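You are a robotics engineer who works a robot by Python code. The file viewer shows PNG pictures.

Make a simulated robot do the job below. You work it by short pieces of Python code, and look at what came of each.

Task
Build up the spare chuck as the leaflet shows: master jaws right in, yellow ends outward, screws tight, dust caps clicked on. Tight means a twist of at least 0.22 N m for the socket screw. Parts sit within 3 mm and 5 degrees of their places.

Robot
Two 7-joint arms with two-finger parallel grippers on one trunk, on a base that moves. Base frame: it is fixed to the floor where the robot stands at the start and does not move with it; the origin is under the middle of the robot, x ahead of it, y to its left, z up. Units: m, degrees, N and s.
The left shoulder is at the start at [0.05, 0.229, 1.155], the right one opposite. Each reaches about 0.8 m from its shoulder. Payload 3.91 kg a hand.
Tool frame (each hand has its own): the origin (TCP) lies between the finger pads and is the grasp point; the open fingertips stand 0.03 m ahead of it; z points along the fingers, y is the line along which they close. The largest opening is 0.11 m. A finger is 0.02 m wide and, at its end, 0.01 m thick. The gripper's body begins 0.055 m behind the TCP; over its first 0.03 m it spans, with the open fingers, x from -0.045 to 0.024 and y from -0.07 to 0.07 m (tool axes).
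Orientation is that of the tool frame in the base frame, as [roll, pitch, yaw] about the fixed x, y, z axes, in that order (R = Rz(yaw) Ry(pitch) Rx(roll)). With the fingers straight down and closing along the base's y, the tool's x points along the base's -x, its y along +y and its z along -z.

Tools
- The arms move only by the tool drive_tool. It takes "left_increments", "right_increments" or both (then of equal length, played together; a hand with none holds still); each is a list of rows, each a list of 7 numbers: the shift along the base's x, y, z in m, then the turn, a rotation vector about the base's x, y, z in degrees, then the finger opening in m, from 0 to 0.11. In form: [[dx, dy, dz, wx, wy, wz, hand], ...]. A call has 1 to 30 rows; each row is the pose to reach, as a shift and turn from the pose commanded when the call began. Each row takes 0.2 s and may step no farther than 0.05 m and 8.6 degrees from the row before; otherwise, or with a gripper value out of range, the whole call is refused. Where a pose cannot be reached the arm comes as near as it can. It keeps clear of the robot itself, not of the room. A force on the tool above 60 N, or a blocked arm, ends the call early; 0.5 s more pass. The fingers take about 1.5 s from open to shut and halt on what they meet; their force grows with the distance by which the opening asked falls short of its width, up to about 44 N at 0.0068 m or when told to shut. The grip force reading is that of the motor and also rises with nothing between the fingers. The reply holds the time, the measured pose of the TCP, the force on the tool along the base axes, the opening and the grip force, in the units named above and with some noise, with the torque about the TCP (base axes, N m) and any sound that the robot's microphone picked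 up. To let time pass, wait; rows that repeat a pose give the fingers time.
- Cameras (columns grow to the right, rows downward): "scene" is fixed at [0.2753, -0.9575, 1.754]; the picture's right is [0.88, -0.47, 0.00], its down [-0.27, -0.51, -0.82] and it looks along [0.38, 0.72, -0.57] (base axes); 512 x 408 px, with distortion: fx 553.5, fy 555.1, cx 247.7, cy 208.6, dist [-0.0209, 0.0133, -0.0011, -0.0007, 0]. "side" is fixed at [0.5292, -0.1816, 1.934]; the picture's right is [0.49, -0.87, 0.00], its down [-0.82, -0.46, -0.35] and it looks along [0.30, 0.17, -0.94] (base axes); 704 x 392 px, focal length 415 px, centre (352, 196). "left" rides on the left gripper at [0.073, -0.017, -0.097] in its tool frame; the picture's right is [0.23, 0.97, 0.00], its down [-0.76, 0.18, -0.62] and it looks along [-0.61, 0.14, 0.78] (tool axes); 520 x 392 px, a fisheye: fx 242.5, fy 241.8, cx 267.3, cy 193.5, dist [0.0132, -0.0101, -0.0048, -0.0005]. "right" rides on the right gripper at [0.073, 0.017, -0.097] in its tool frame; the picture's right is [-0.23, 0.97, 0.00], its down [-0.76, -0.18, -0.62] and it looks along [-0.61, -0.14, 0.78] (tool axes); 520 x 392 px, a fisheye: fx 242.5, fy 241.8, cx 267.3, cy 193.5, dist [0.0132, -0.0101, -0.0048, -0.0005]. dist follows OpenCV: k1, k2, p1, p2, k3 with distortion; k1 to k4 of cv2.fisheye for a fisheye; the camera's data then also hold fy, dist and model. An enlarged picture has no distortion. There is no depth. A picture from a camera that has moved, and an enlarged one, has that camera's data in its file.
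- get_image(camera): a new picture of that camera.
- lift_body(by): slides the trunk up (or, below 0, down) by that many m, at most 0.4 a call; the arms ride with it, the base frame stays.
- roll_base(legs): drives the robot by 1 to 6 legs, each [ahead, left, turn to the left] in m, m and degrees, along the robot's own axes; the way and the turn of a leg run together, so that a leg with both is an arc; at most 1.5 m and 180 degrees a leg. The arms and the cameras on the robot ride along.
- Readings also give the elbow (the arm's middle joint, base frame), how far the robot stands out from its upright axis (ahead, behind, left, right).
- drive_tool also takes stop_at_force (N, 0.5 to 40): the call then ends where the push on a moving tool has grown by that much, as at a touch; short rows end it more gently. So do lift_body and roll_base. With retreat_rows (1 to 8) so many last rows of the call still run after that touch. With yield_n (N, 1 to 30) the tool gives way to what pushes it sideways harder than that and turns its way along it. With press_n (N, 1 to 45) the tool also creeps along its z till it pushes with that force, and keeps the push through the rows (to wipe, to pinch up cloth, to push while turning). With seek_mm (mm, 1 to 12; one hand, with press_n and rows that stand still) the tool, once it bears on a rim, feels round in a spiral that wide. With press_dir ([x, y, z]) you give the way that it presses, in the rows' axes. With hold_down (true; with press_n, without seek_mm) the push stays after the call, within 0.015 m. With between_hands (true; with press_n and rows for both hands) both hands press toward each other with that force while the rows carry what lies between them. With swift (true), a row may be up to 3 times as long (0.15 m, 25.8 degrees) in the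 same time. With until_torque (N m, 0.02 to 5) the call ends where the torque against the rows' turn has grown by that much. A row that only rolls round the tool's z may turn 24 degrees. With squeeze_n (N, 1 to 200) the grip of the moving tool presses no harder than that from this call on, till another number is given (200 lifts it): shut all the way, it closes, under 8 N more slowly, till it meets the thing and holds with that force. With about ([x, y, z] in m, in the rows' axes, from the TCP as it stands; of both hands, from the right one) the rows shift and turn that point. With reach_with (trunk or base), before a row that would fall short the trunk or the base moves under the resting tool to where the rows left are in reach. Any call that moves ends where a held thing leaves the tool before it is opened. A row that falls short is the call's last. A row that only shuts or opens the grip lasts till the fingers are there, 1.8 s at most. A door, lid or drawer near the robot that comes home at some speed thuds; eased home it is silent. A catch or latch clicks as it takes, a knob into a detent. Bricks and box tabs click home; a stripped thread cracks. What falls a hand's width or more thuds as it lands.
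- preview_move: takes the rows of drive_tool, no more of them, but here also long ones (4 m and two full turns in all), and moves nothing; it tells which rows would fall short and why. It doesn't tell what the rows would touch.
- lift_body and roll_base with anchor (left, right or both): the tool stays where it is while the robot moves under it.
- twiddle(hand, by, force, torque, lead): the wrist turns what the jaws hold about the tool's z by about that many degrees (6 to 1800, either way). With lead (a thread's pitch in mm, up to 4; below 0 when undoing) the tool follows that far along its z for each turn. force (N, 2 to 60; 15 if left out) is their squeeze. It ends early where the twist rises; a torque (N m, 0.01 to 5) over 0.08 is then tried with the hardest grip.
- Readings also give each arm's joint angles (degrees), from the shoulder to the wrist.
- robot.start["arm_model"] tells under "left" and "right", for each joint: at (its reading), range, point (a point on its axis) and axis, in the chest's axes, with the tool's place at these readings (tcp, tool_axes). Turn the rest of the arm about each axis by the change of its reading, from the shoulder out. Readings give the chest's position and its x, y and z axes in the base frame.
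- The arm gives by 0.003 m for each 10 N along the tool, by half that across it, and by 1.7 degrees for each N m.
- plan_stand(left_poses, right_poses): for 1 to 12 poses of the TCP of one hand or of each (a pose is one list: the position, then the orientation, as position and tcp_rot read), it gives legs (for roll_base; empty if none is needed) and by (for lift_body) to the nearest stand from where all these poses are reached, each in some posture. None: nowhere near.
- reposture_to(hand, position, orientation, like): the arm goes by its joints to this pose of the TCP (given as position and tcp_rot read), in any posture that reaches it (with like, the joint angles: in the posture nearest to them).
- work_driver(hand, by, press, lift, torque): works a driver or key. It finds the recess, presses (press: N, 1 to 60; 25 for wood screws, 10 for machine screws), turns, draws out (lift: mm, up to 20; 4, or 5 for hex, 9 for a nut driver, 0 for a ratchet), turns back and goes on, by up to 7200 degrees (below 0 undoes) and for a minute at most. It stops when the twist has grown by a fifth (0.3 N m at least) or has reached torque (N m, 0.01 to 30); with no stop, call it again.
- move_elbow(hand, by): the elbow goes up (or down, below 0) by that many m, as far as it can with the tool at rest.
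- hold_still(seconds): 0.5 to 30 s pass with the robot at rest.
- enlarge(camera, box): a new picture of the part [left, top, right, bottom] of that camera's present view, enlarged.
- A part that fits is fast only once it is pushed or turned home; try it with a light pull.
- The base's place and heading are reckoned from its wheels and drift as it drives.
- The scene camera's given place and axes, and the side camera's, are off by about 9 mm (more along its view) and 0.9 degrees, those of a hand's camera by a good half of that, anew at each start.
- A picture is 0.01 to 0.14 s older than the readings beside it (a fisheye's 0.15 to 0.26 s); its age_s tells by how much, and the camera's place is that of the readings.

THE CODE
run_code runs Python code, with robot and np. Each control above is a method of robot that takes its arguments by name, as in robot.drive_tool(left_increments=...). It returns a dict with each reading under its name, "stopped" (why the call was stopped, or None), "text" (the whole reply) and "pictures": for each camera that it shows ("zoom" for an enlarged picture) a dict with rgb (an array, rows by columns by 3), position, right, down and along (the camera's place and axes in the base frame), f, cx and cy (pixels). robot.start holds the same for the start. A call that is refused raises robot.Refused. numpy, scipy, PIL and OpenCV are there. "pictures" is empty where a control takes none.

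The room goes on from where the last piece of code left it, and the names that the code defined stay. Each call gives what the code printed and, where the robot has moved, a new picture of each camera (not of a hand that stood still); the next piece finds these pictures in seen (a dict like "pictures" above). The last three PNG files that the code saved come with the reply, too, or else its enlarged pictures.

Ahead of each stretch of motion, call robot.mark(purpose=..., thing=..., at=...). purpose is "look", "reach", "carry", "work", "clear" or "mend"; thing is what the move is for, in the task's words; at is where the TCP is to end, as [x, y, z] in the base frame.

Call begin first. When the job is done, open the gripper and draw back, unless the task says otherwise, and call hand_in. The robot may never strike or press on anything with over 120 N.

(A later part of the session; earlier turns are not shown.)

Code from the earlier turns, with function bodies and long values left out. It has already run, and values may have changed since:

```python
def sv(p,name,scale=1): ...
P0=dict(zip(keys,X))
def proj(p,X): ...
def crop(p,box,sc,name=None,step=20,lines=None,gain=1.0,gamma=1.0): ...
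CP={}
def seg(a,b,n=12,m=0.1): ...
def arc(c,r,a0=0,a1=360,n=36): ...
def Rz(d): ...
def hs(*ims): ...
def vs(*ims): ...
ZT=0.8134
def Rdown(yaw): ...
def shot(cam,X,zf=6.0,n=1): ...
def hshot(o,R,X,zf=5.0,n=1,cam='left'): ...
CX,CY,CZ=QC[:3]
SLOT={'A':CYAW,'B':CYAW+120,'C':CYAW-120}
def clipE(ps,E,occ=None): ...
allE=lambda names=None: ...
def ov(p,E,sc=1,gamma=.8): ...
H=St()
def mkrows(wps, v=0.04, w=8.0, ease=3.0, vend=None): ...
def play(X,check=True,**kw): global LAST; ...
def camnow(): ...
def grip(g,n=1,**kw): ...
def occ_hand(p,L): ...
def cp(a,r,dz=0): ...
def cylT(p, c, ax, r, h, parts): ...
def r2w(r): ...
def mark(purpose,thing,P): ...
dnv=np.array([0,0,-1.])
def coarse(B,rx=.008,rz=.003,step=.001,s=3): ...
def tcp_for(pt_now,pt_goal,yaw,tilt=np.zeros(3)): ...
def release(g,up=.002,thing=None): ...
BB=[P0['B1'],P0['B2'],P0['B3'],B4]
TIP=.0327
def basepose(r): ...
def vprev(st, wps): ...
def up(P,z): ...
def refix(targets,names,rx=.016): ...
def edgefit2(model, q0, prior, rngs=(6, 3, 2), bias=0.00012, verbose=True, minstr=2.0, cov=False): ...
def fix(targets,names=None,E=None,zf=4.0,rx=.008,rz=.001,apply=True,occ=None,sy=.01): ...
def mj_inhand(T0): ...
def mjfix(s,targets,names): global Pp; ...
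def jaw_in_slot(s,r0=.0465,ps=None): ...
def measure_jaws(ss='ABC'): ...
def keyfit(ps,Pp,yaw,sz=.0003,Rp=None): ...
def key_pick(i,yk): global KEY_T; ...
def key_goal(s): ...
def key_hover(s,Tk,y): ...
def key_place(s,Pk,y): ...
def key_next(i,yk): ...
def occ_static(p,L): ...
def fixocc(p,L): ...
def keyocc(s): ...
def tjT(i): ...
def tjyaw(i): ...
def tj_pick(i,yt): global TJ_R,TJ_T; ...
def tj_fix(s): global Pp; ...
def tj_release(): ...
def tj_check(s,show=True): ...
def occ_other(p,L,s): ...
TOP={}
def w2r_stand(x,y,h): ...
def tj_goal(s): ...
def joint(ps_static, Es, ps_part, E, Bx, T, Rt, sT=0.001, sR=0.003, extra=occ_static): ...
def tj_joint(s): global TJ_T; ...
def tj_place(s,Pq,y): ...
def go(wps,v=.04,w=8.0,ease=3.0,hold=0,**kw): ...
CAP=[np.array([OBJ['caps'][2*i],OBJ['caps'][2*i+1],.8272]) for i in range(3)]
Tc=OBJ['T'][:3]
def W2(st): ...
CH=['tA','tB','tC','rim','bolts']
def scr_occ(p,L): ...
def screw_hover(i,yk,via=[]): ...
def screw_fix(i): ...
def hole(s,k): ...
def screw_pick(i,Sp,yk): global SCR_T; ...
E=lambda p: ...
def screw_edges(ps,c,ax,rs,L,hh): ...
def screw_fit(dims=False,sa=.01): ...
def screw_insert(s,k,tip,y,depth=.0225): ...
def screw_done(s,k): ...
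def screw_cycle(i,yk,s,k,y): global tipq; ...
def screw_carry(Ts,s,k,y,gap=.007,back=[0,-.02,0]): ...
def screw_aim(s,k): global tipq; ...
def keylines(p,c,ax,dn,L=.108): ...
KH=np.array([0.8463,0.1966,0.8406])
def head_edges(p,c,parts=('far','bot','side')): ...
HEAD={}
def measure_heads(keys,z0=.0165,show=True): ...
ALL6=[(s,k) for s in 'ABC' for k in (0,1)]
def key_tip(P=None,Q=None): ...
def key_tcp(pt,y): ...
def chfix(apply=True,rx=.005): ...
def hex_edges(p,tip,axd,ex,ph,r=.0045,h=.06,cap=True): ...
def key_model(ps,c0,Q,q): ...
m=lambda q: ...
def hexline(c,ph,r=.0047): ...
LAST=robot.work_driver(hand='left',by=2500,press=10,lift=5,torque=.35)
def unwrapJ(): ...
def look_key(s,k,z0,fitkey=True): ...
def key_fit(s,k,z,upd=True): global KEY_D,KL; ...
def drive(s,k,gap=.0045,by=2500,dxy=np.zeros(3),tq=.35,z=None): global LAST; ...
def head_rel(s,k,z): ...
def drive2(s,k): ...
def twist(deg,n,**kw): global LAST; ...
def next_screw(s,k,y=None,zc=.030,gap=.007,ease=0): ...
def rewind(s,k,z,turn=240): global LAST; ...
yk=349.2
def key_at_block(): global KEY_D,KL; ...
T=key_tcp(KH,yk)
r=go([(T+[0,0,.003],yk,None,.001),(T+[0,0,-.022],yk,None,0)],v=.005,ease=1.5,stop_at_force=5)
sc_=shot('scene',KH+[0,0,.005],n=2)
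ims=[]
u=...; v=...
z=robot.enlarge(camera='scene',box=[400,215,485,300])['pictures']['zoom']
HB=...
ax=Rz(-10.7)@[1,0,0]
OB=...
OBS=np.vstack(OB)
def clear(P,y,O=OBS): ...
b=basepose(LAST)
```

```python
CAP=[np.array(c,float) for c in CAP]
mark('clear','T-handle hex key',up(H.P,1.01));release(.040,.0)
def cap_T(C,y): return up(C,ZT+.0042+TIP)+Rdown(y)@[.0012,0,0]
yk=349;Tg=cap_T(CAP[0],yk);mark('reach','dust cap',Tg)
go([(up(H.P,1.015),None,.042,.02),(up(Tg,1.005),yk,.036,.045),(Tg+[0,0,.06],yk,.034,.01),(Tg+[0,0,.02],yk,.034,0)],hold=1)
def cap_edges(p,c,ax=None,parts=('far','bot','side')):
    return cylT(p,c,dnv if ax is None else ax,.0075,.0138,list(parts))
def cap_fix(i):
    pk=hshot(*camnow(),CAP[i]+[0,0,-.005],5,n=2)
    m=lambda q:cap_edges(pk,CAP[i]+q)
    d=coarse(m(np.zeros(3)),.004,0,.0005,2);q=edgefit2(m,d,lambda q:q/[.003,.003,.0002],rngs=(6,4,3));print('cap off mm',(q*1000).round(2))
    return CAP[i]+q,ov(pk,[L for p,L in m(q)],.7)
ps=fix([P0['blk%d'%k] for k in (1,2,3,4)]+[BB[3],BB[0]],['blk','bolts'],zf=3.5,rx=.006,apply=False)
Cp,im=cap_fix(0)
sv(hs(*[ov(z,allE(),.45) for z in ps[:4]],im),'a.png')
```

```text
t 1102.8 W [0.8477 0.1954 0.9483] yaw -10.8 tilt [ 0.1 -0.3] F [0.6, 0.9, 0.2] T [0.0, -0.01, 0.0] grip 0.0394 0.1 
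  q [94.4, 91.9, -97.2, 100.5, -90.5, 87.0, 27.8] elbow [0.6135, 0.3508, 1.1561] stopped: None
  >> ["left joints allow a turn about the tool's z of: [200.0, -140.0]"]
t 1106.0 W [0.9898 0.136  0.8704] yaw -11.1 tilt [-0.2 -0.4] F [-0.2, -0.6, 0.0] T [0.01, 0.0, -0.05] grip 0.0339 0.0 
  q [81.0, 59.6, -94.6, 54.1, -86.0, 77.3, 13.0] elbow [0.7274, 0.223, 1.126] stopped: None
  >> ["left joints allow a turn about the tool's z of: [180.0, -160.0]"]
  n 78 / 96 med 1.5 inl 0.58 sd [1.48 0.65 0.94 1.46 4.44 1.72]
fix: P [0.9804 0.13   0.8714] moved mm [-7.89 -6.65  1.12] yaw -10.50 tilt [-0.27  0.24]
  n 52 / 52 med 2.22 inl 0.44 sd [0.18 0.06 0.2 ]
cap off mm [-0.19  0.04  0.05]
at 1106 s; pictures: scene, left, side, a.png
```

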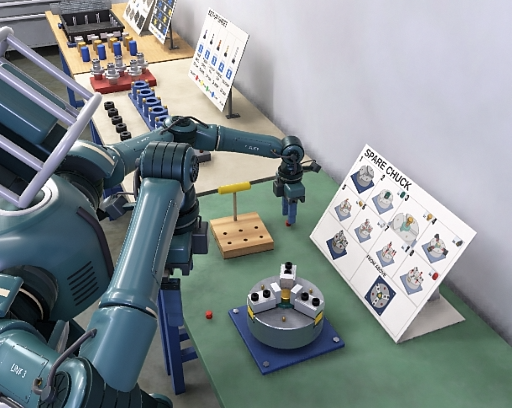

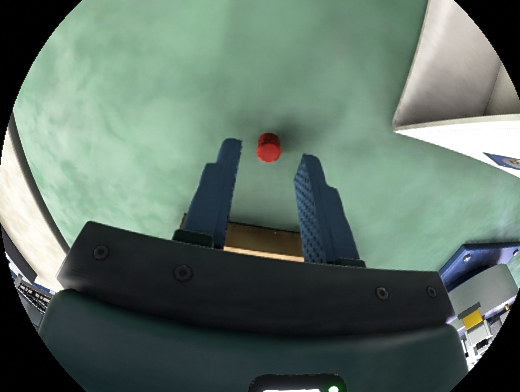

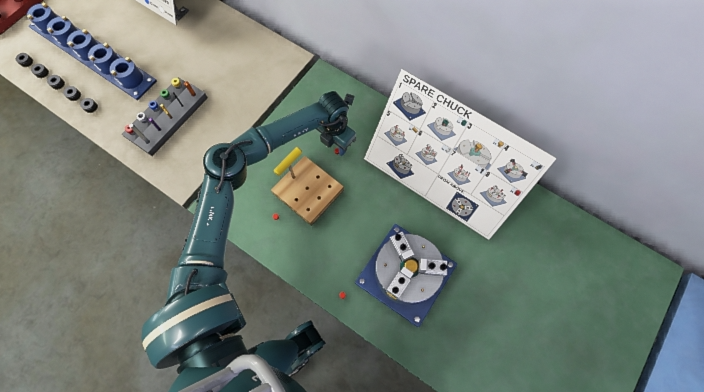

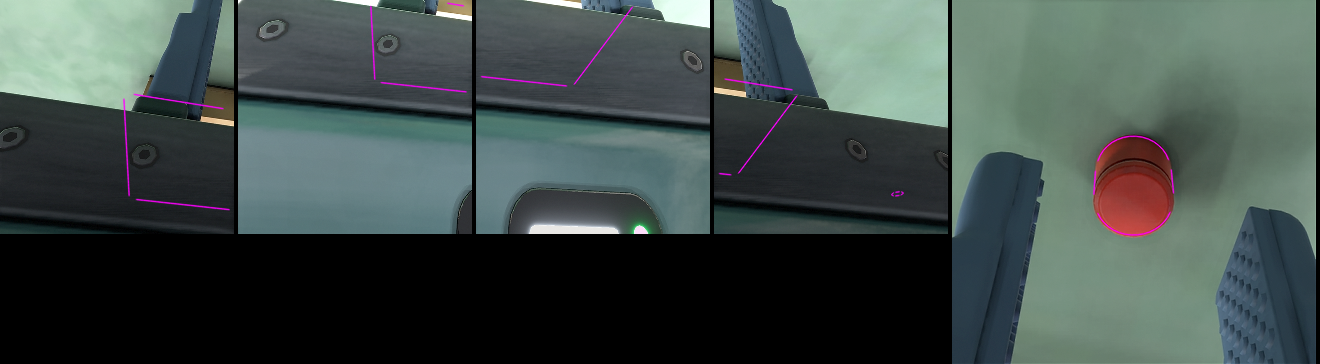

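```python
def finger_check(X=None):
    p=shot('scene',H.P+H.Q@[0,0,TIP],n=3);u,v=proj(p,H.P+H.Q@[0,0,TIP])[0];g=LAST['left_grip_width']/2;Ls=[]
    for sg in (1,-1):
        for yy in (g+.0005,g+.0095):
            Ls.append(np.array([H.P+H.Q@[x-.0012,sg*yy,z] for x,z in ((-.01,TIP-.018),(-.01,TIP),(.01,TIP),(.01,TIP-.018))]))
    if X is not None: Ls+=[L for _,L in cap_edges(p,X)]
    return hs(crop(p,(u-70,v-70,u+70,v+70),3.5,step=0,gamma=.7,lines=Ls),crop(p,(u-70,v-70,u+70,v+70),3.5,step=0,gamma=.7))
sv(finger_check(CAP[0]),'a.png')
```

```text
at 1106 s; pictures: a.png
```

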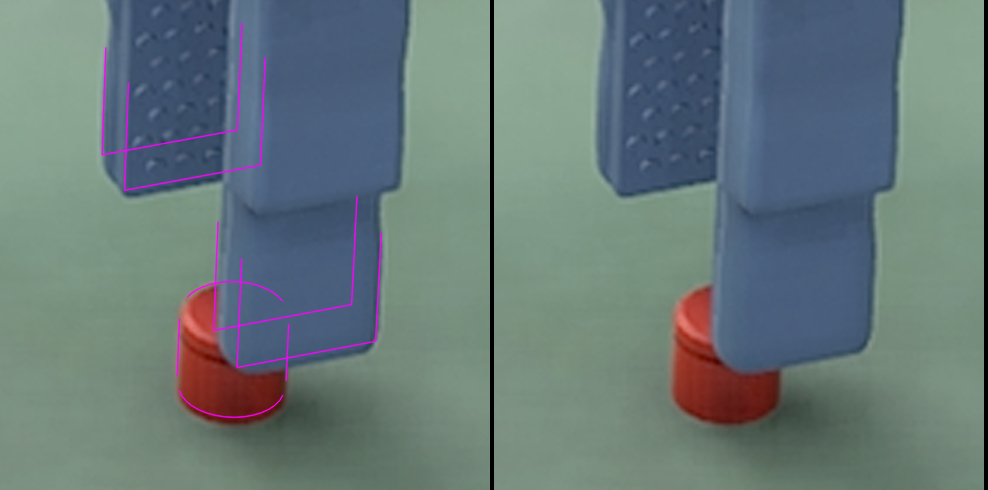

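```python
def cap_pick(i,Cp,y,dz=0):
    global CAP_T
    Tg=cap_T(Cp,y)+[0,0,dz]
    go([(Tg+[0,0,.012],y,.030,.004),(Tg,y,.026,0)],v=.015);grip(0.0);H.gm=LAST['left_grip_width']
    CAP_T=H.Q.T@(Cp+[0,0,dz]-H.P);CAP_T[1]=0;return Tg
NIP={n:up(CP[n],.9148) for n in ('n1','n2','n3')}
def cap_carry(Tg,n,y,gap=.008,via=[]):
    Th=NIP[n]+[0,0,gap+.0138]-Rdown(y)@CAP_T;mark('carry','dust cap',Th-[0,0,gap+.0095])
    go([(Tg+[0,0,.04],None,None,0.02)]+via+[(up(Th,1.02),y,None,.025),(Th,y,None,0)],v=.04,hold=1)
    H.held=[(CAP_T+[-.008,-.008,-.001],CAP_T+[.008,.008,.015])]
    return fix([TOP[j][0]+Rz(SLOT[j])@[.012,0,0] for j in 'ABC']+[cp(SLOT[j]+60,.07) for j in 'ABC']+[b for b in BB if np.linalg.norm(b[:2]-NIP[n][:2])<.15],CH,rx=.006,zf=3.5)
def cap_aim(n):
    global capq
    c0=H.P+H.Q@CAP_T;pk=hshot(*camnow(),c0+[0,0,-.016],5,n=2);sc_=shot('scene',c0+[0,0,-.015],n=3)
    def par(q): a=H.Q@[q[3],q[4],1];return c0+H.Q@q[:3],a/np.linalg.norm(a)
    full=lambda q:cap_edges(pk,*par(q),parts=('far','bot'))+cap_edges(sc_,*par(q));hd=H.held;H.held=[]
    keep=[~(occ_hand(p,L)|occ_static(p,L)) for p,L in full(np.zeros(5))];H.held=hd
    m=lambda q:[(p,L[k]) for (p,L),k in zip(full(q),keep) if k.sum()>=4]
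    q=edgefit2(m,np.zeros(5),lambda q:q/[.001,.0003,.001,.01,.004],rngs=(12,8,5,3),bias=.00008);c,a=par(q);capq=c+a*.0138
    print('in hand moved',(q[:3]*1000).round(2),'lean',np.degrees(q[3:]).round(2),'mouth vs nipple',((capq-NIP[n])*1000).round(2))
    u,v=proj(sc_,c0+[0,0,-.015])[0];M=m(q);nl=lambda p:[L for _,L in cylT(p,NIP[n]-[0,0,.002],dnv,.0035,CZ*-1+NIP[n][2]-.002,['bot','side'])]+[NIP[n][None]]
    u2,v2=proj(pk,c0+[0,0,-.016])[0]
    sv(hs(crop(pk,(u2-150,v2-170,u2+150,v2+130),1.5,step=0,gamma=.7,lines=[L for p,L in M if p is pk]+nl(pk)),crop(sc_,(u-75,v-70,u+75,v+80),3,step=0,gamma=.7,lines=[L for p,L in M if p is sc_]+nl(sc_))),'a.png')
    return pk,sc_
Tg=cap_pick(0,Cp,349,dz=.0004)
cap_carry(Tg,'n2',355,via=[(np.array([.95,.09,.985]),None,None,.06)]);pk,sc_=cap_aim('n2')
```

```text
t 1107.2 W [0.9883 0.1362 0.851 ] yaw -11.1 tilt [-0.2 -0.4] F [-1.2, 0.0, 0.3] T [0.03, -0.05, 0.0] grip 0.0267 0.1 
  q [78.7, 58.6, -94.6, 52.5, -85.5, 75.1, 12.4] elbow [0.7287, 0.2198, 1.1178] stopped: None
  >> ["left joints allow a turn about the tool's z of: [180.0, -160.0]"]
t 1108.0 W [0.9883 0.1363 0.851 ] yaw -11.1 tilt [-0.2 -0.4] F [-0.2, 0.5, 0.2] T [0.01, -0.02, -0.01] grip 0.014 44.3 
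  q [78.7, 58.6, -94.6, 52.5, -85.5, 75.1, 12.4] elbow [0.7287, 0.2198, 1.1178] stopped: None
  >> ["left joints allow a turn about the tool's z of: [180.0, -160.0]"]
t 1111.9 W [ 0.8276 -0.2145  0.9614] yaw -5.1 tilt [ 0.2 -0.3] F [0.6, -0.4, 0.0] T [-0.04, 0.03, -0.05] grip 0.014 43.5 
  q [91.7, 28.8, -93.3, 77.1, -88.0, 87.6, 73.1] elbow [0.756, 0.0568, 1.1652] stopped: None
  >> ["left joints allow a turn about the tool's z of: [240.0, -100.0]"]
  n 194 / 194 med 0.74 inl 0.81 sd [0.12 0.18 0.08 0.73 0.65 0.57]
fix: P [ 0.8283 -0.2146  0.9586] moved mm [ 0.58 -1.21 -1.01] yaw -5.02 tilt [-0.29  0.14]
  n 23 / 23 med 0.81 inl 0.74 sd [0.17 0.18 0.3  9.43 3.97]
in hand moved [ 0.64  0.3  -0.55] lean [0.35 0.03] mouth vs nipple [ 1.08 -1.49  7.54]
at 1112 s; pictures: scene, left, side, a.png
```

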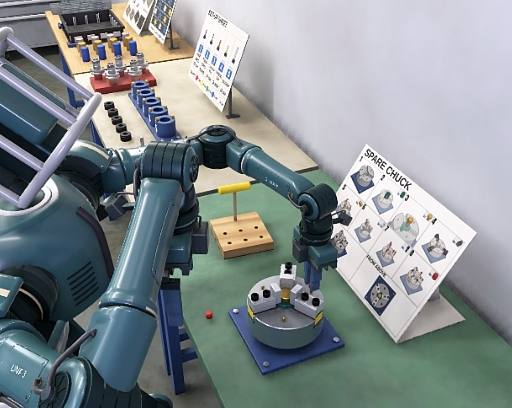

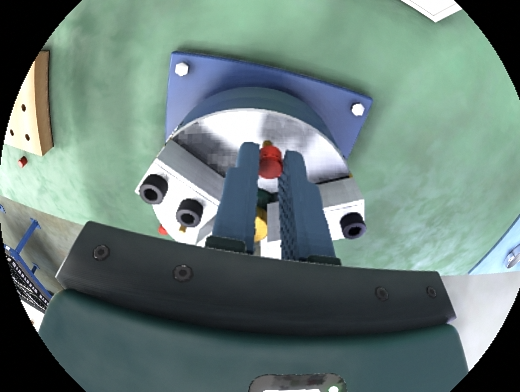

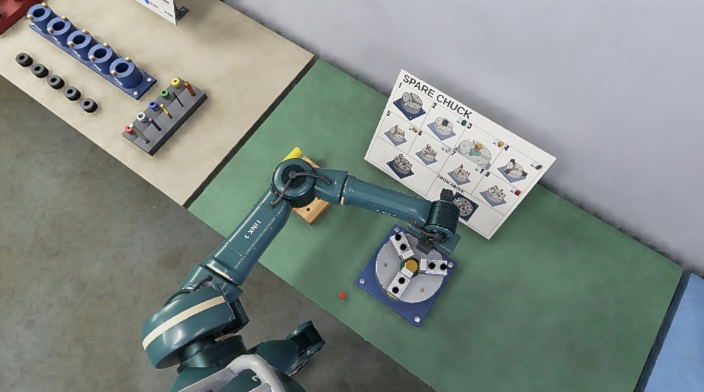

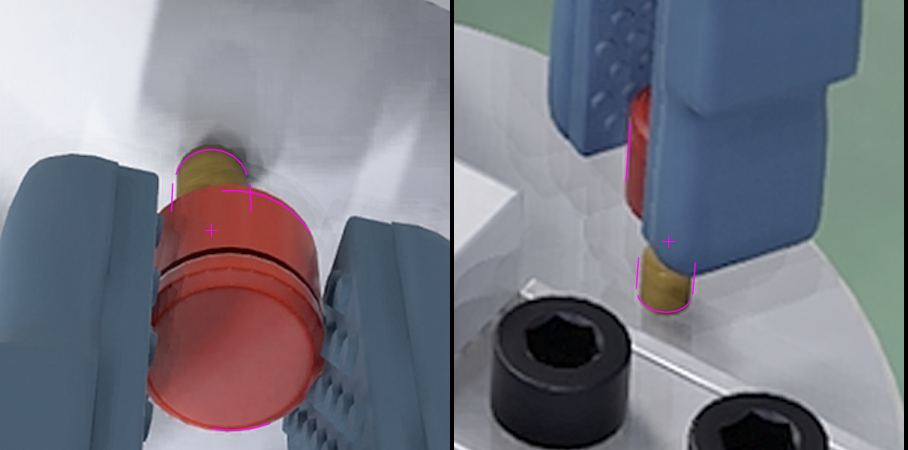

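```python
def cap_press(n,y,F=20):
    T=tcp_for(capq,NIP[n],y);dz=NIP[n][2]-CZ;mark('work','dust cap',T-[0,0,dz])
    r=go([(T+[0,0,.0025],y,None,.001),(T+[0,0,-dz-.0065],y,None,0)],v=.003,ease=1.5,stop_at_force=F)
    print('mouth above face by reading mm',((r2w(r)[0][2]-T[2]+dz)*1000).round(1));return T
T=cap_press('n2',355)
def cap_look(n):
    X=up(NIP[n],CZ+.0138);pk=hshot(*camnow(),X+[0,0,-.008],5,n=1);sc_=shot('scene',X+[0,0,-.008],n=2)
    u,v=proj(sc_,X+[0,0,-.008])[0];u2,v2=proj(pk,X+[0,0,-.008])[0]
    sv(hs(crop(pk,(u2-150,v2-170,u2+150,v2+130),1.5,step=0,gamma=.7),crop(sc_,(u-75,v-70,u+75,v+80),3,step=0,gamma=.7,lines=[L for _,L in cap_edges(sc_,X)])),'a.png')
cap_look('n2')
```

```text
t 1114.3 W [ 0.8264 -0.2132  0.9407] yaw -5.0 tilt [ 0.7 -0.6] F [-0.6, 2.9, 12.5] T [0.08, 0.07, -0.03] grip 0.014 43.9 
  q [90.0, 29.3, -93.9, 77.9, -89.6, 85.5, 73.6] elbow [0.7577, 0.0561, 1.1552] stopped: None
  >> ["left joints allow a turn about the tool's z of: [240.0, -100.0]", 'heard: snap']
mouth above face by reading mm -0.9
at 1114 s; pictures: scene, left, side, a.png
```

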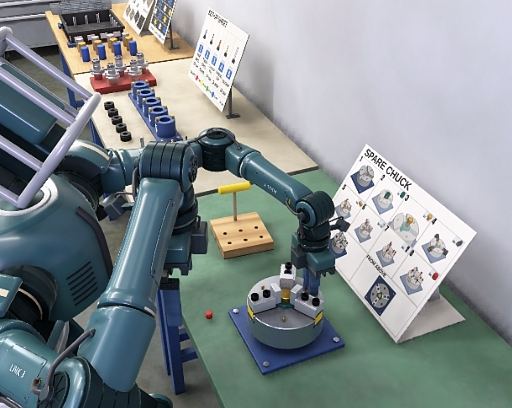

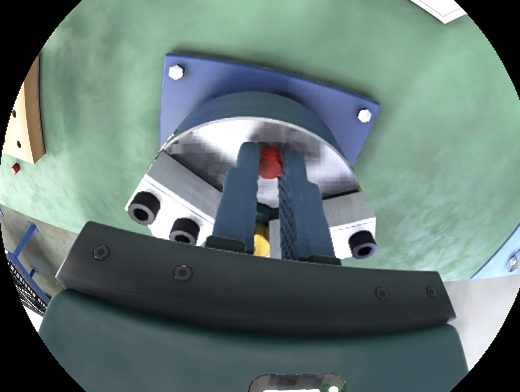

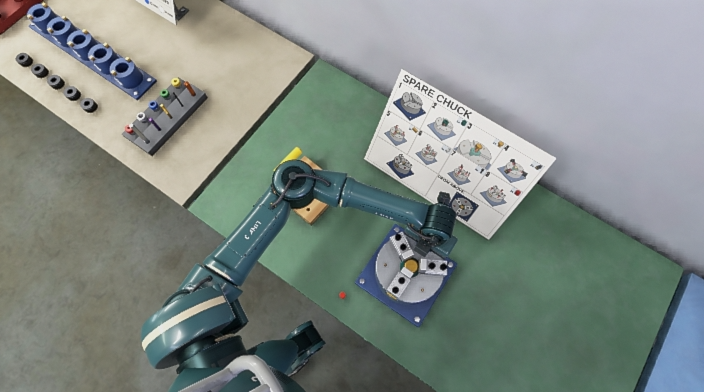

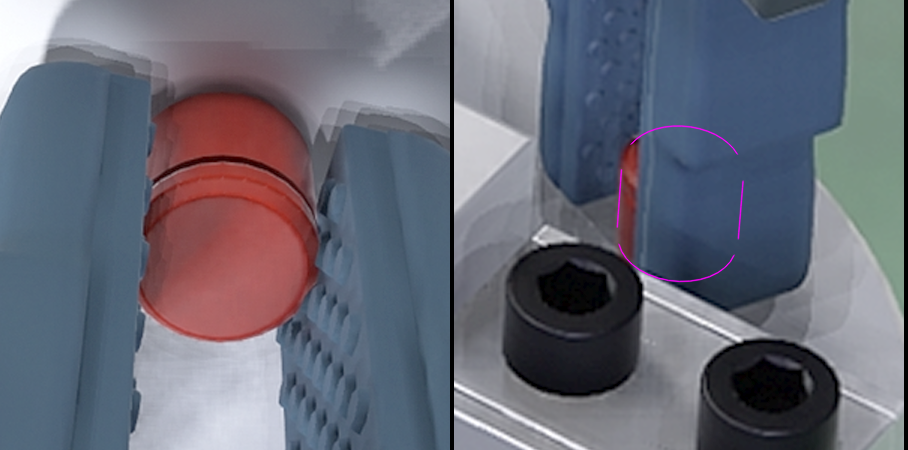

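```python
def cap_pull(extra=.0011):
    F=LAST['left_wrist_force'][2];dz=r2w(LAST)[0][2]-H.P[2];print('push',F,'give mm',round(dz*1000,1))
    dz=max(F,0)*.00043 if not LAST['stopped'] else max(F,0)*.0003
    X=mkrows([(H.P+[0,0,dz+extra],None,None,0)],v=.003,ease=1.2);mark('work','dust cap',X[-1][:3])
    return play(np.vstack([X,X[-1]]),check=False)
cap_pull();cap_look('n2')
```

```text
push 12.5 give mm 5.6
t 1115.4 W [ 0.8265 -0.2132  0.9407] yaw -5.0 tilt [ 0.5 -0.4] F [0.5, -0.3, 1.4] T [0.05, 0.01, 0.01] grip 0.014 44.0 
  q [90.1, 29.3, -93.9, 78.1, -89.5, 85.7, 73.7] elbow [0.7593, 0.0579, 1.154] stopped: None
  >> ["left joints allow a turn about the tool's z of: [240.0, -90.0]"]
at 1115 s; pictures: scene, side, a.png
```

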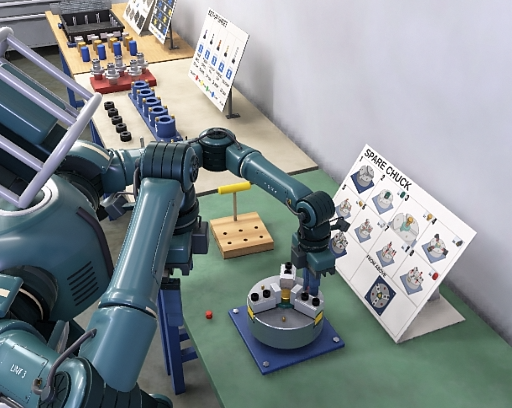

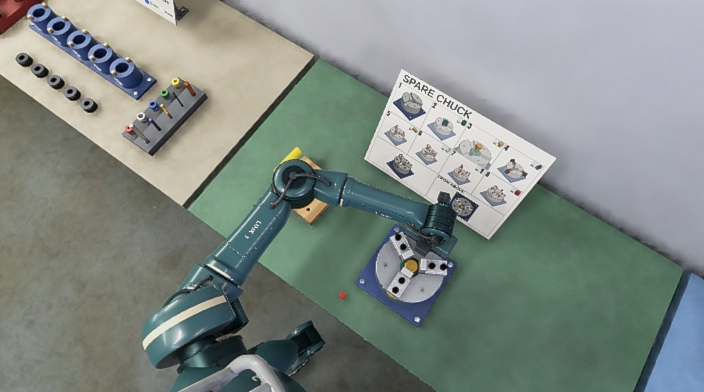

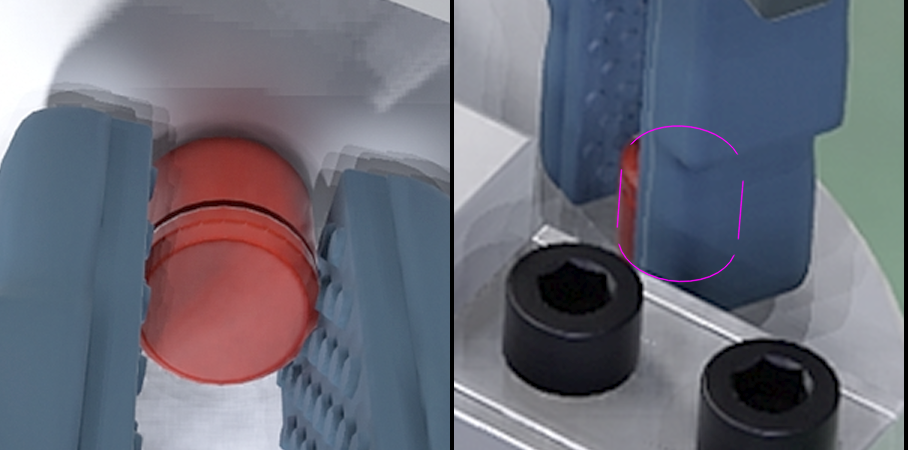

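```python
X=mkrows([(H.P+[0,0,.0025],None,None,0)],v=.003,ease=1.0)
play(np.vstack([X,X[-1]]),check=False);cap_look('n2')
```

```text
t 1116.1 W [ 0.8266 -0.2132  0.9407] yaw -5.0 tilt [ 0.4 -0.5] F [0.1, -2.0, -4.4] T [-0.08, 0.02, 0.0] grip 0.014 43.9 
  q [90.1, 29.4, -93.8, 78.1, -89.3, 85.7, 73.6] elbow [0.7558, 0.0582, 1.157] stopped: None
  >> ["left joints allow a turn about the tool's z of: [240.0, -100.0]"]
at 1116 s; pictures: scene, side, a.png
```

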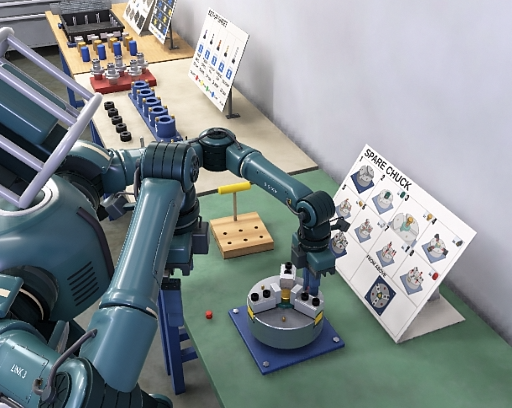

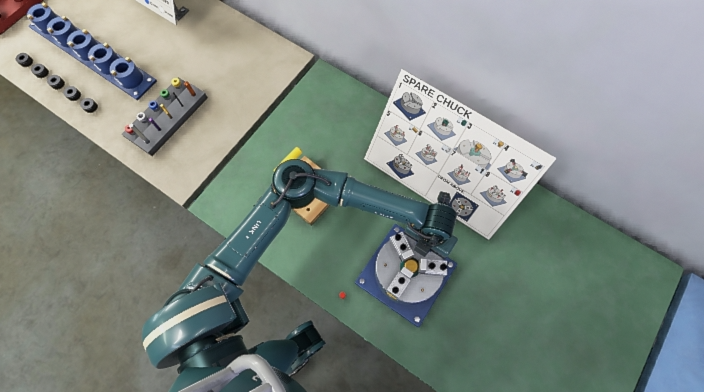

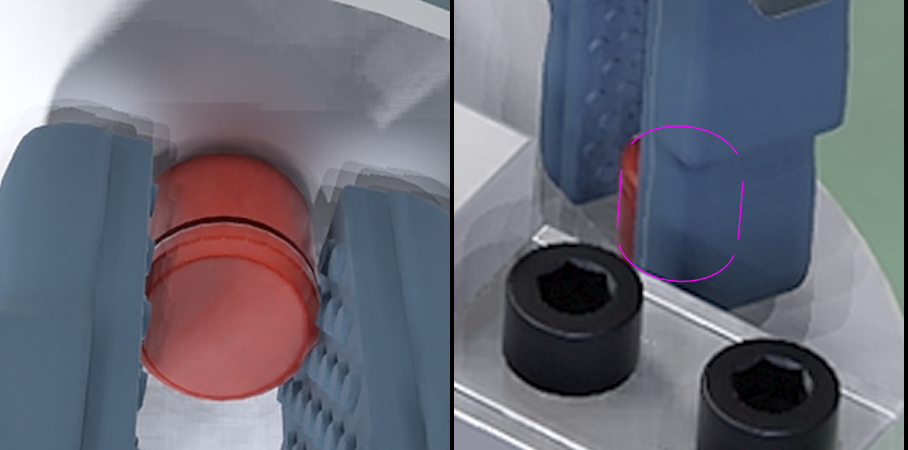

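```python
mark('clear','dust cap',up(H.P,1.01));release(.025,-.001)
yk=355;Tg=cap_T(CAP[2],yk);mark('reach','dust cap',Tg)
go([(up(H.P,1.02),None,.026,.025),(up(Tg,1.015),yk,.034,.04),(Tg+[0,0,.06],yk,.034,.01),(Tg+[0,0,.02],yk,.034,0)],hold=1)
Cp,im=cap_fix(2)
sv(hs(finger_check(CAP[2]),im),'a.png')
```

```text
t 1116.9 W [ 0.8279 -0.2124  0.942 ] yaw -5.2 tilt [ 0.4 -0.5] F [0.7, 0.3, 0.2] T [-0.01, -0.01, 0.01] grip 0.0245 0.1 
  q [90.2, 29.5, -93.8, 78.0, -89.3, 85.8, 73.4] elbow [0.7558, 0.0582, 1.157] stopped: None
  >> ["left joints allow a turn about the tool's z of: [240.0, -100.0]"]
t 1120.4 W [ 0.6312 -0.0872  0.8693] yaw -5.1 tilt [ 0.5 -0.7] F [-0.7, 0.3, 0.4] T [0.0, -0.01, -0.01] grip 0.0339 0.0 
  q [82.0, 49.7, -103.1, 131.9, -107.6, 79.0, 109.5] elbow [0.7461, 0.1684, 1.1263] stopped: None
  >> ["left joints allow a turn about the tool's z of: [290.0, -60.0]"]
  n 52 / 52 med 1.11 inl 0.88 sd [0.15 0.06 0.2 ]
cap off mm [1.36 0.64 0.03]
at 1120 s; pictures: scene, left, side, a.png
```

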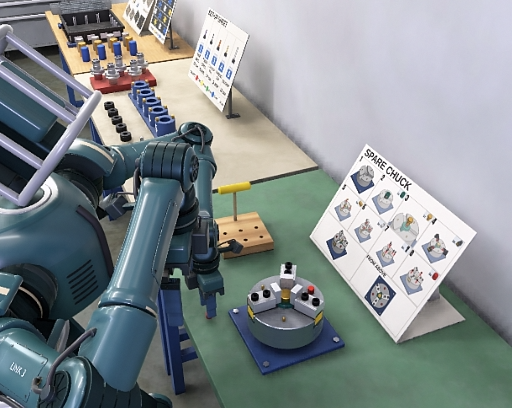

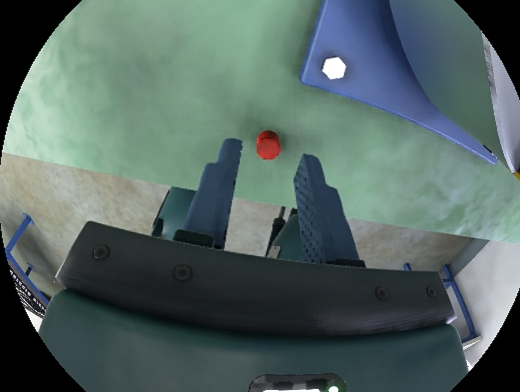

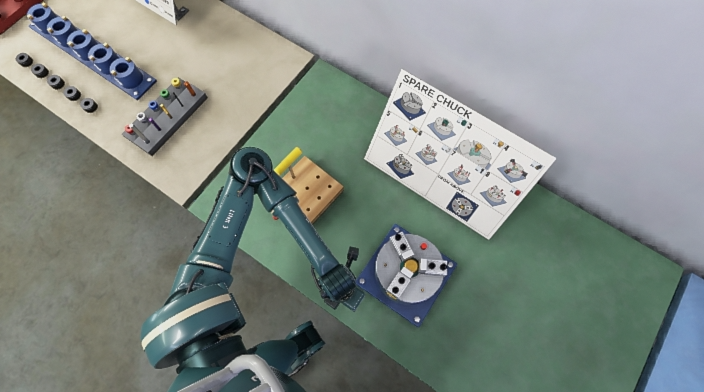

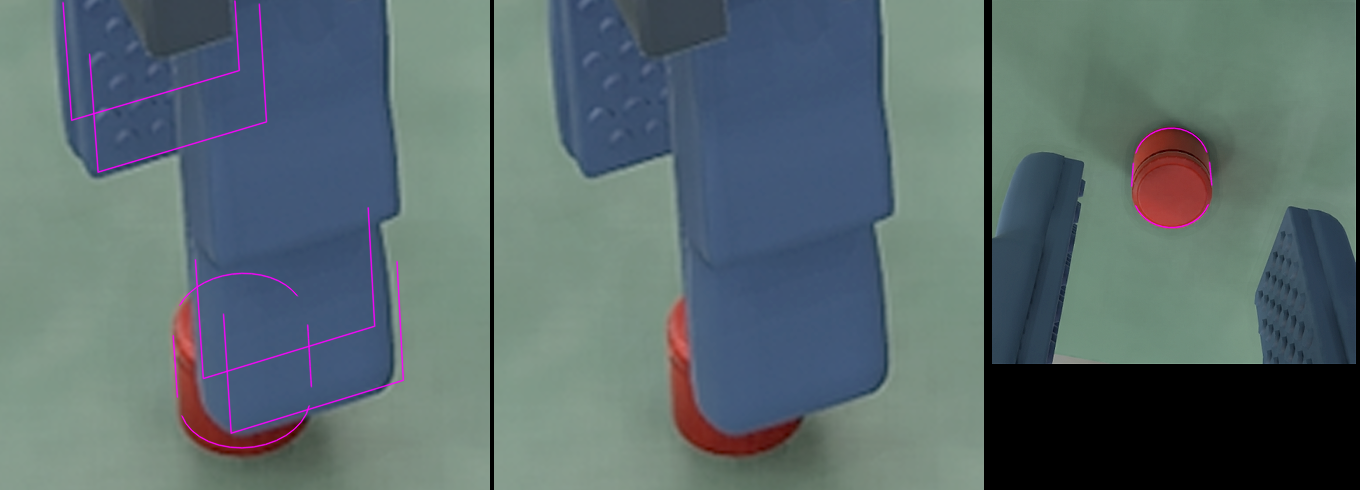

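```python
Tg=cap_pick(2,Cp,355,dz=.0002)
cap_carry(Tg,'n1',295,via=[(up(Tg,1.01),340,None,.035)]);pk,sc_=cap_aim('n1')
```

```text
t 1121.9 W [ 0.633  -0.0873  0.8506] yaw -5.1 tilt [ 0.5 -0.7] F [0.0, -0.7, 0.1] T [-0.02, -0.01, 0.0] grip 0.0256 0.1 
  q [79.5, 49.3, -104.5, 130.2, -110.8, 77.3, 109.0] elbow [0.7442, 0.1671, 1.1138] stopped: None
  >> ["left joints allow a turn about the tool's z of: [290.0, -70.0]"]
t 1122.4 W [ 0.633  -0.0873  0.8506] yaw -5.1 tilt [ 0.5 -0.7] F [-0.5, -0.2, 0.6] T [-0.01, 0.01, 0.02] grip 0.014 43.6 
  q [79.5, 49.3, -104.5, 130.2, -110.8, 77.3, 109.0] elbow [0.7442, 0.1671, 1.1138] stopped: None
  >> ["left joints allow a turn about the tool's z of: [290.0, -70.0]"]
t 1125.7 W [ 0.739  -0.1516  0.9579] yaw -64.7 tilt [-0.1 -0.4] F [-0.8, -0.2, 0.7] T [0.0, -0.01, -0.01] grip 0.014 43.7 
  q [91.7, 42.6, -92.3, 107.2, -89.0, 88.1, 29.8] elbow [0.7578, 0.1307, 1.1625] stopped: None
  >> ["left joints allow a turn about the tool's z of: [200.0, -140.0]"]
  n 531 / 572 med 1.36 inl 0.66 sd [0.05 0.06 0.04 0.45 0.39 0.39]
fix: P [ 0.7384 -0.1536  0.9606] moved mm [-0.85 -1.35  0.93] yaw -64.88 tilt [-0.07  0.34]
  n 13 / 13 med 0.37 inl 1.0 sd [0.35 0.19 0.55 9.81 3.98]
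in hand moved [ 0.1  -0.02 -1.  ] lean [ 0.12 -0.01] mouth vs nipple [-0.81 -1.25  9.94]
at 1126 s; pictures: scene, left, side, a.png
```

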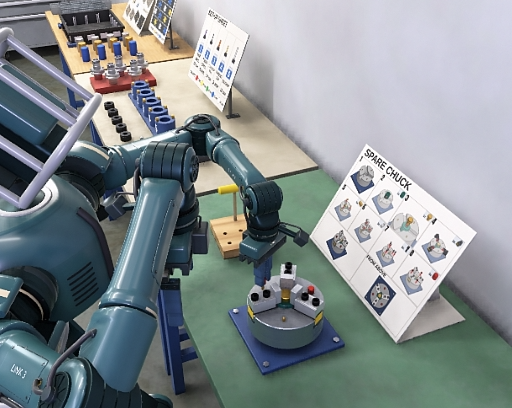

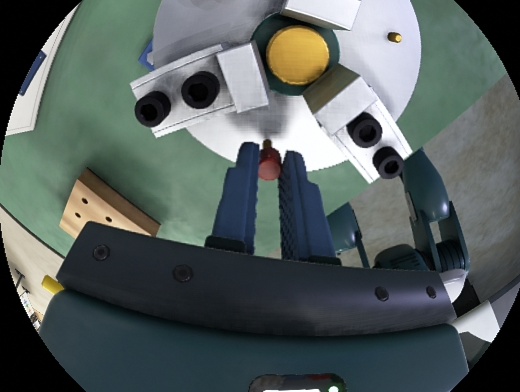

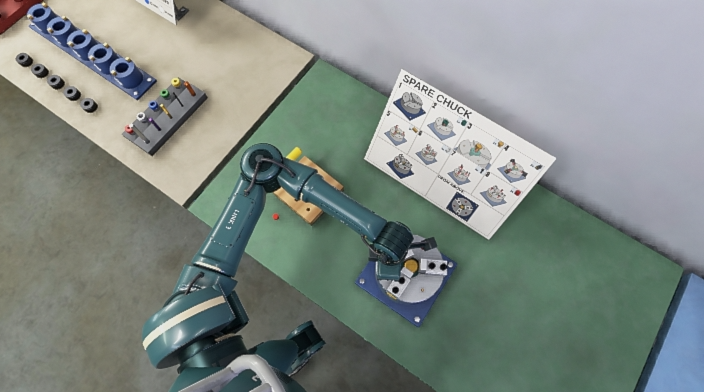

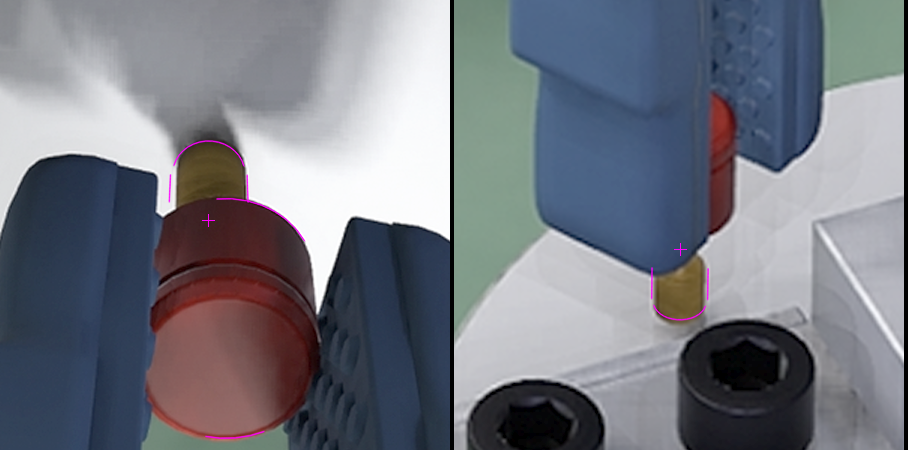

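```python
T=cap_press('n1',295);cap_look('n1')
```

```text
t 1128.2 W [ 0.7403 -0.1526  0.9436] yaw -65.0 tilt [ 0.2 -1.1] F [1.2, 1.2, 19.0] T [0.12, 0.02, -0.01] grip 0.014 44.0 
  q [89.6, 43.0, -93.0, 107.4, -91.5, 85.9, 29.3] elbow [0.7527, 0.1341, 1.1526] stopped: None
  >> ["left joints allow a turn about the tool's z of: [200.0, -140.0]", 'heard: snap']
mouth above face by reading mm 2.4
at 1128 s; pictures: scene, left, side, a.png
```

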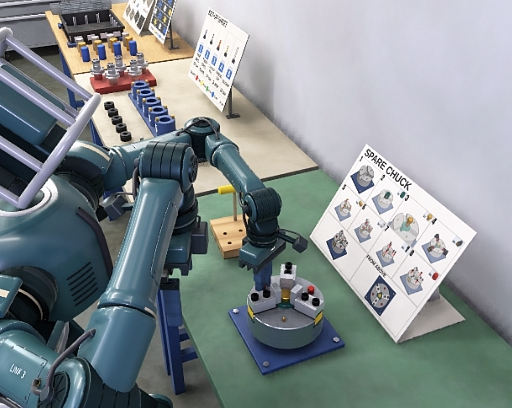

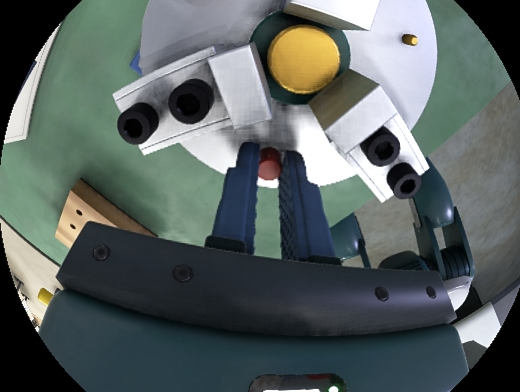

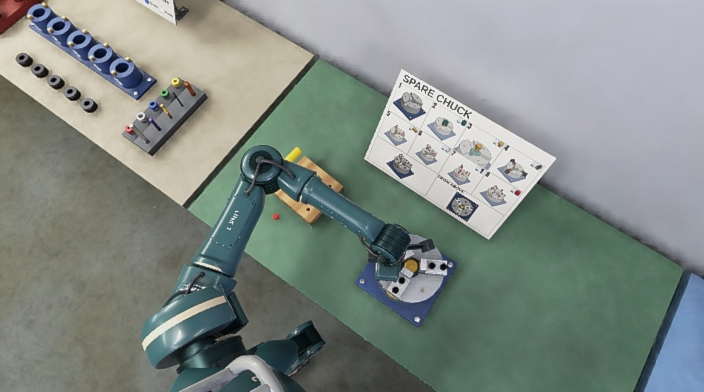

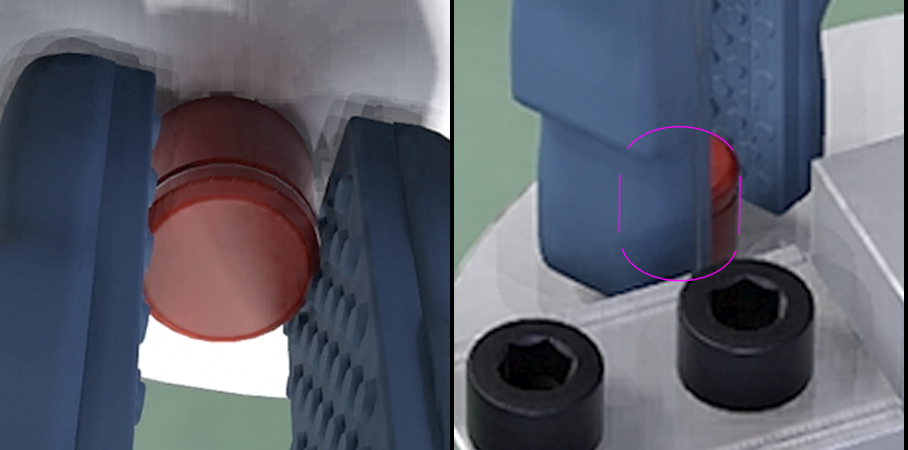

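```python
def cap_pull():
    F=LAST['left_wrist_force'][2];dz=F*.00044+.0027;print('push',F,'raise mm',round(dz*1000,1))
    X=mkrows([(H.P+[0,0,dz],None,None,0)],v=.003,ease=1.2);mark('work','dust cap',X[-1][:3])
    return play(np.vstack([X,X[-1]]),check=False)
cap_pull();cap_look('n1')
```

```text
push 19.0 raise mm 11.1
t 1129.5 W [ 0.7405 -0.1526  0.9436] yaw -65.3 tilt [-0.1 -0.9] F [3.0, -2.9, -4.8] T [-0.04, -0.12, -0.05] grip 0.014 44.2 
  q [89.7, 43.0, -92.9, 107.5, -91.2, 86.1, 29.3] elbow [0.7527, 0.1341, 1.1526] stopped: None
  >> ["left joints allow a turn about the tool's z of: [200.0, -140.0]"]
at 1130 s; pictures: scene, side, a.png
```

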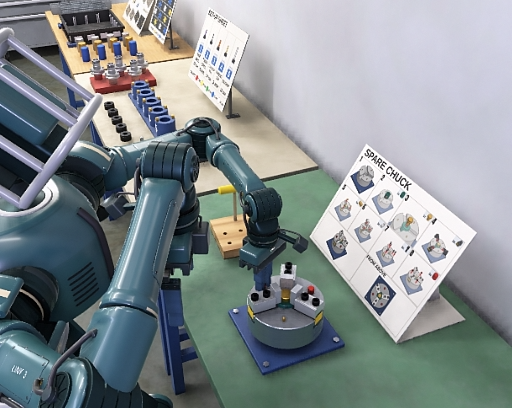

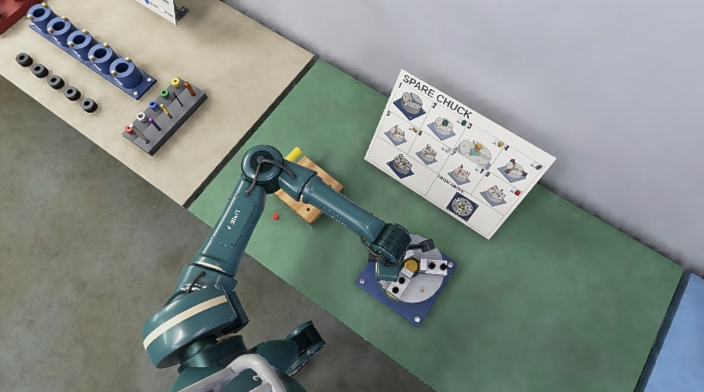

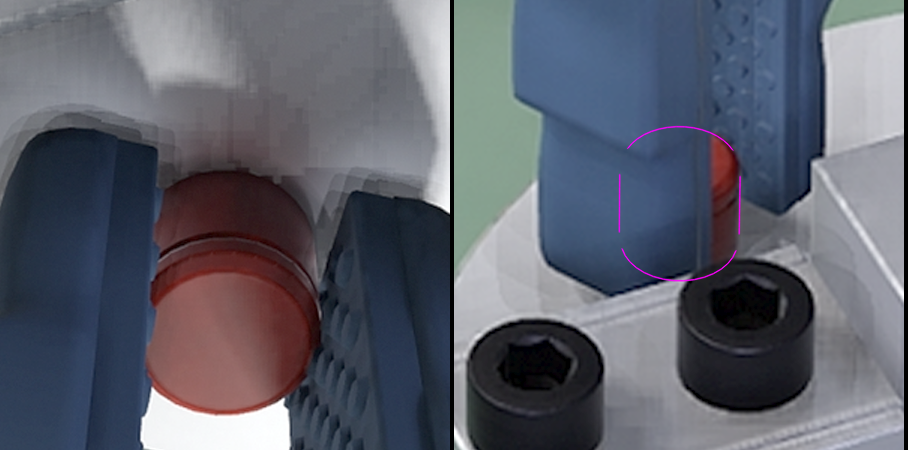

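```python
mark('clear','dust cap',up(H.P,1.01));release(.025,-.001)
yk=188;Tg=cap_T(CAP[1],yk);mark('reach','dust cap',Tg)
go([(up(H.P,1.015),None,.026,.025),(up(Tg,1.0)+[-.01,0,0],yk+6,.034,.05),(Tg+[0,0,.07],yk,.034,.01),(Tg+[0,0,.02],yk,.034,0)],hold=1)
Cp,im=cap_fix(1)
b_=shot('side',H.P+[.04,0,.08],zf=4)
sv(hs(im,ov(b_,[])),'a.png')
```

```text
t 1130.1 W [ 0.7392 -0.1517  0.9457] yaw -65.3 tilt [-0.1 -1. ] F [0.3, -0.4, 0.3] T [0.01, 0.01, 0.0] grip 0.0249 0.0 
  q [89.9, 43.1, -92.8, 107.7, -91.0, 86.3, 29.4] elbow [0.7552, 0.1364, 1.1559] stopped: None
  >> ["left joints allow a turn about the tool's z of: [200.0, -140.0]"]
t 1134.7 W [0.7257 0.1826 0.8713] yaw -172.2 tilt [-1.   0.4] F [-0.2, 0.3, -0.4] T [0.01, -0.04, 0.02] grip 0.0332 0.0 
  q [82.9, 104.8, -103.3, 125.4, -100.0, 73.5, -120.4] elbow [0.5527, 0.3813, 1.1549] stopped: None
  >> ["left joints allow a turn about the tool's z of: [50.0, -290.0]"]
  n 52 / 52 med 1.33 inl 0.88 sd [0.15 0.08 0.2 ]
cap off mm [ 4.01 -1.71  0.05]
at 1135 s; pictures: scene, left, side, a.png
```

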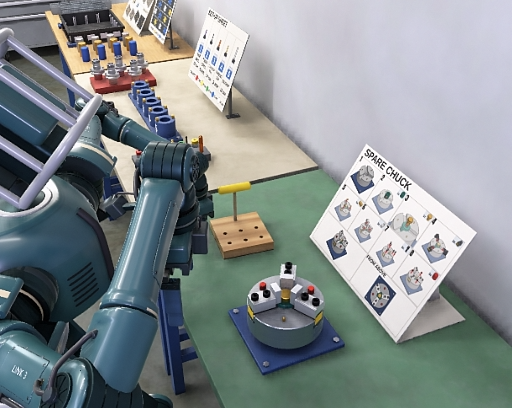

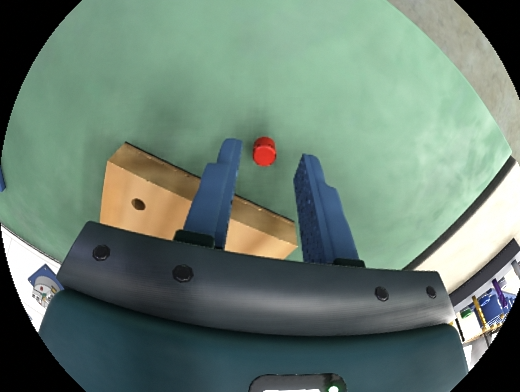

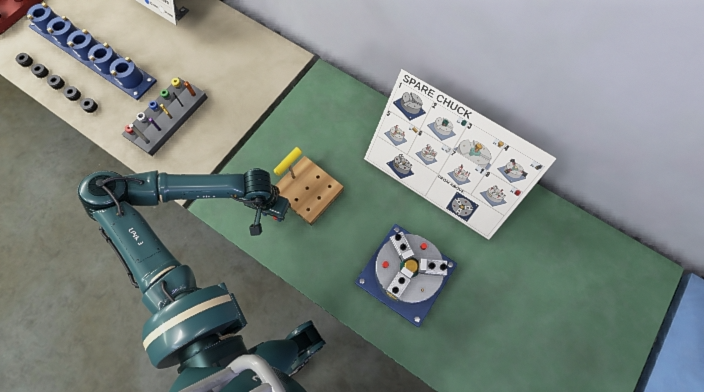

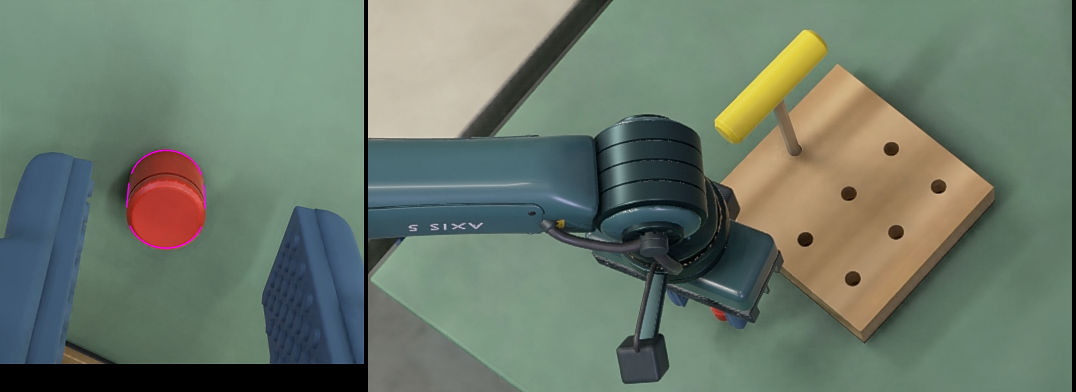

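```python
print({k:P0[k] for k in P0 if 'blk' in k})
o,R=camnow()
Bt=[np.array(P0['blk%d'%k]) for k in (1,2,3,4)]
idx=np.argsort([b[0] for b in Bt])[:2];A_,B_=Bt[idx[0]],Bt[idx[1]]
pa=hshot(o,R,A_+[.005,0,-.01],3,n=2);pb=hshot(o,R,B_+[.005,0,-.01],3,n=2);pk=hshot(o,R,CAP[1]+[0,0,-.005],5,n=2)
E=allE(['blk'])+[seg(up(A_,ZT),up(B_,ZT),24,.03)]
B0=clipE([pa,pb],E,fixocc)
m=lambda q:[(p,L+q) for p,L in B0]+cap_edges(pk,CAP[1]+q)
q=edgefit2(m,Cp-CAP[1],lambda q:q/[.006,.006,.004],rngs=(10,6,4,3));print('world seen shifted by',q*1000)
M=m(q)
p=shot('side',H.P+H.Q@[0,0,TIP],n=3);u,v=proj(p,H.P+H.Q@[0,0,TIP])[0];g=LAST['left_grip_width']/2;Ls=[]
for sg in (1,-1):
    for yy in (g+.0005,g+.0095):
        Ls.append(np.array([H.P-q+H.Q@[x-.0012,sg*yy,z] for x,z in ((-.01,TIP-.018),(-.01,TIP),(.01,TIP),(.01,TIP-.018))]))
sv(hs(*[ov(z,[L for pp,L in M if pp is z],.7) for z in (pa,pb,pk)],crop(p,(u-60,v-60,u+60,v+60),3,step=0,gamma=.7,lines=Ls)),'a.png')
```

```text
{'blk1': array([0.9194, 0.2061, 0.8408]), 'blk2': array([0.7819, 0.2321, 0.8408]), 'blk3': array([0.7542, 0.0849, 0.8408]), 'blk4': array([0.8911, 0.0587, 0.8408])}
  n 99 / 99 med 0.84 inl 0.78 sd [0.1  0.05 0.13]
world seen shifted by [ 3.7595 -1.7814  1.1602]
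at 1135 s; pictures: a.png
```

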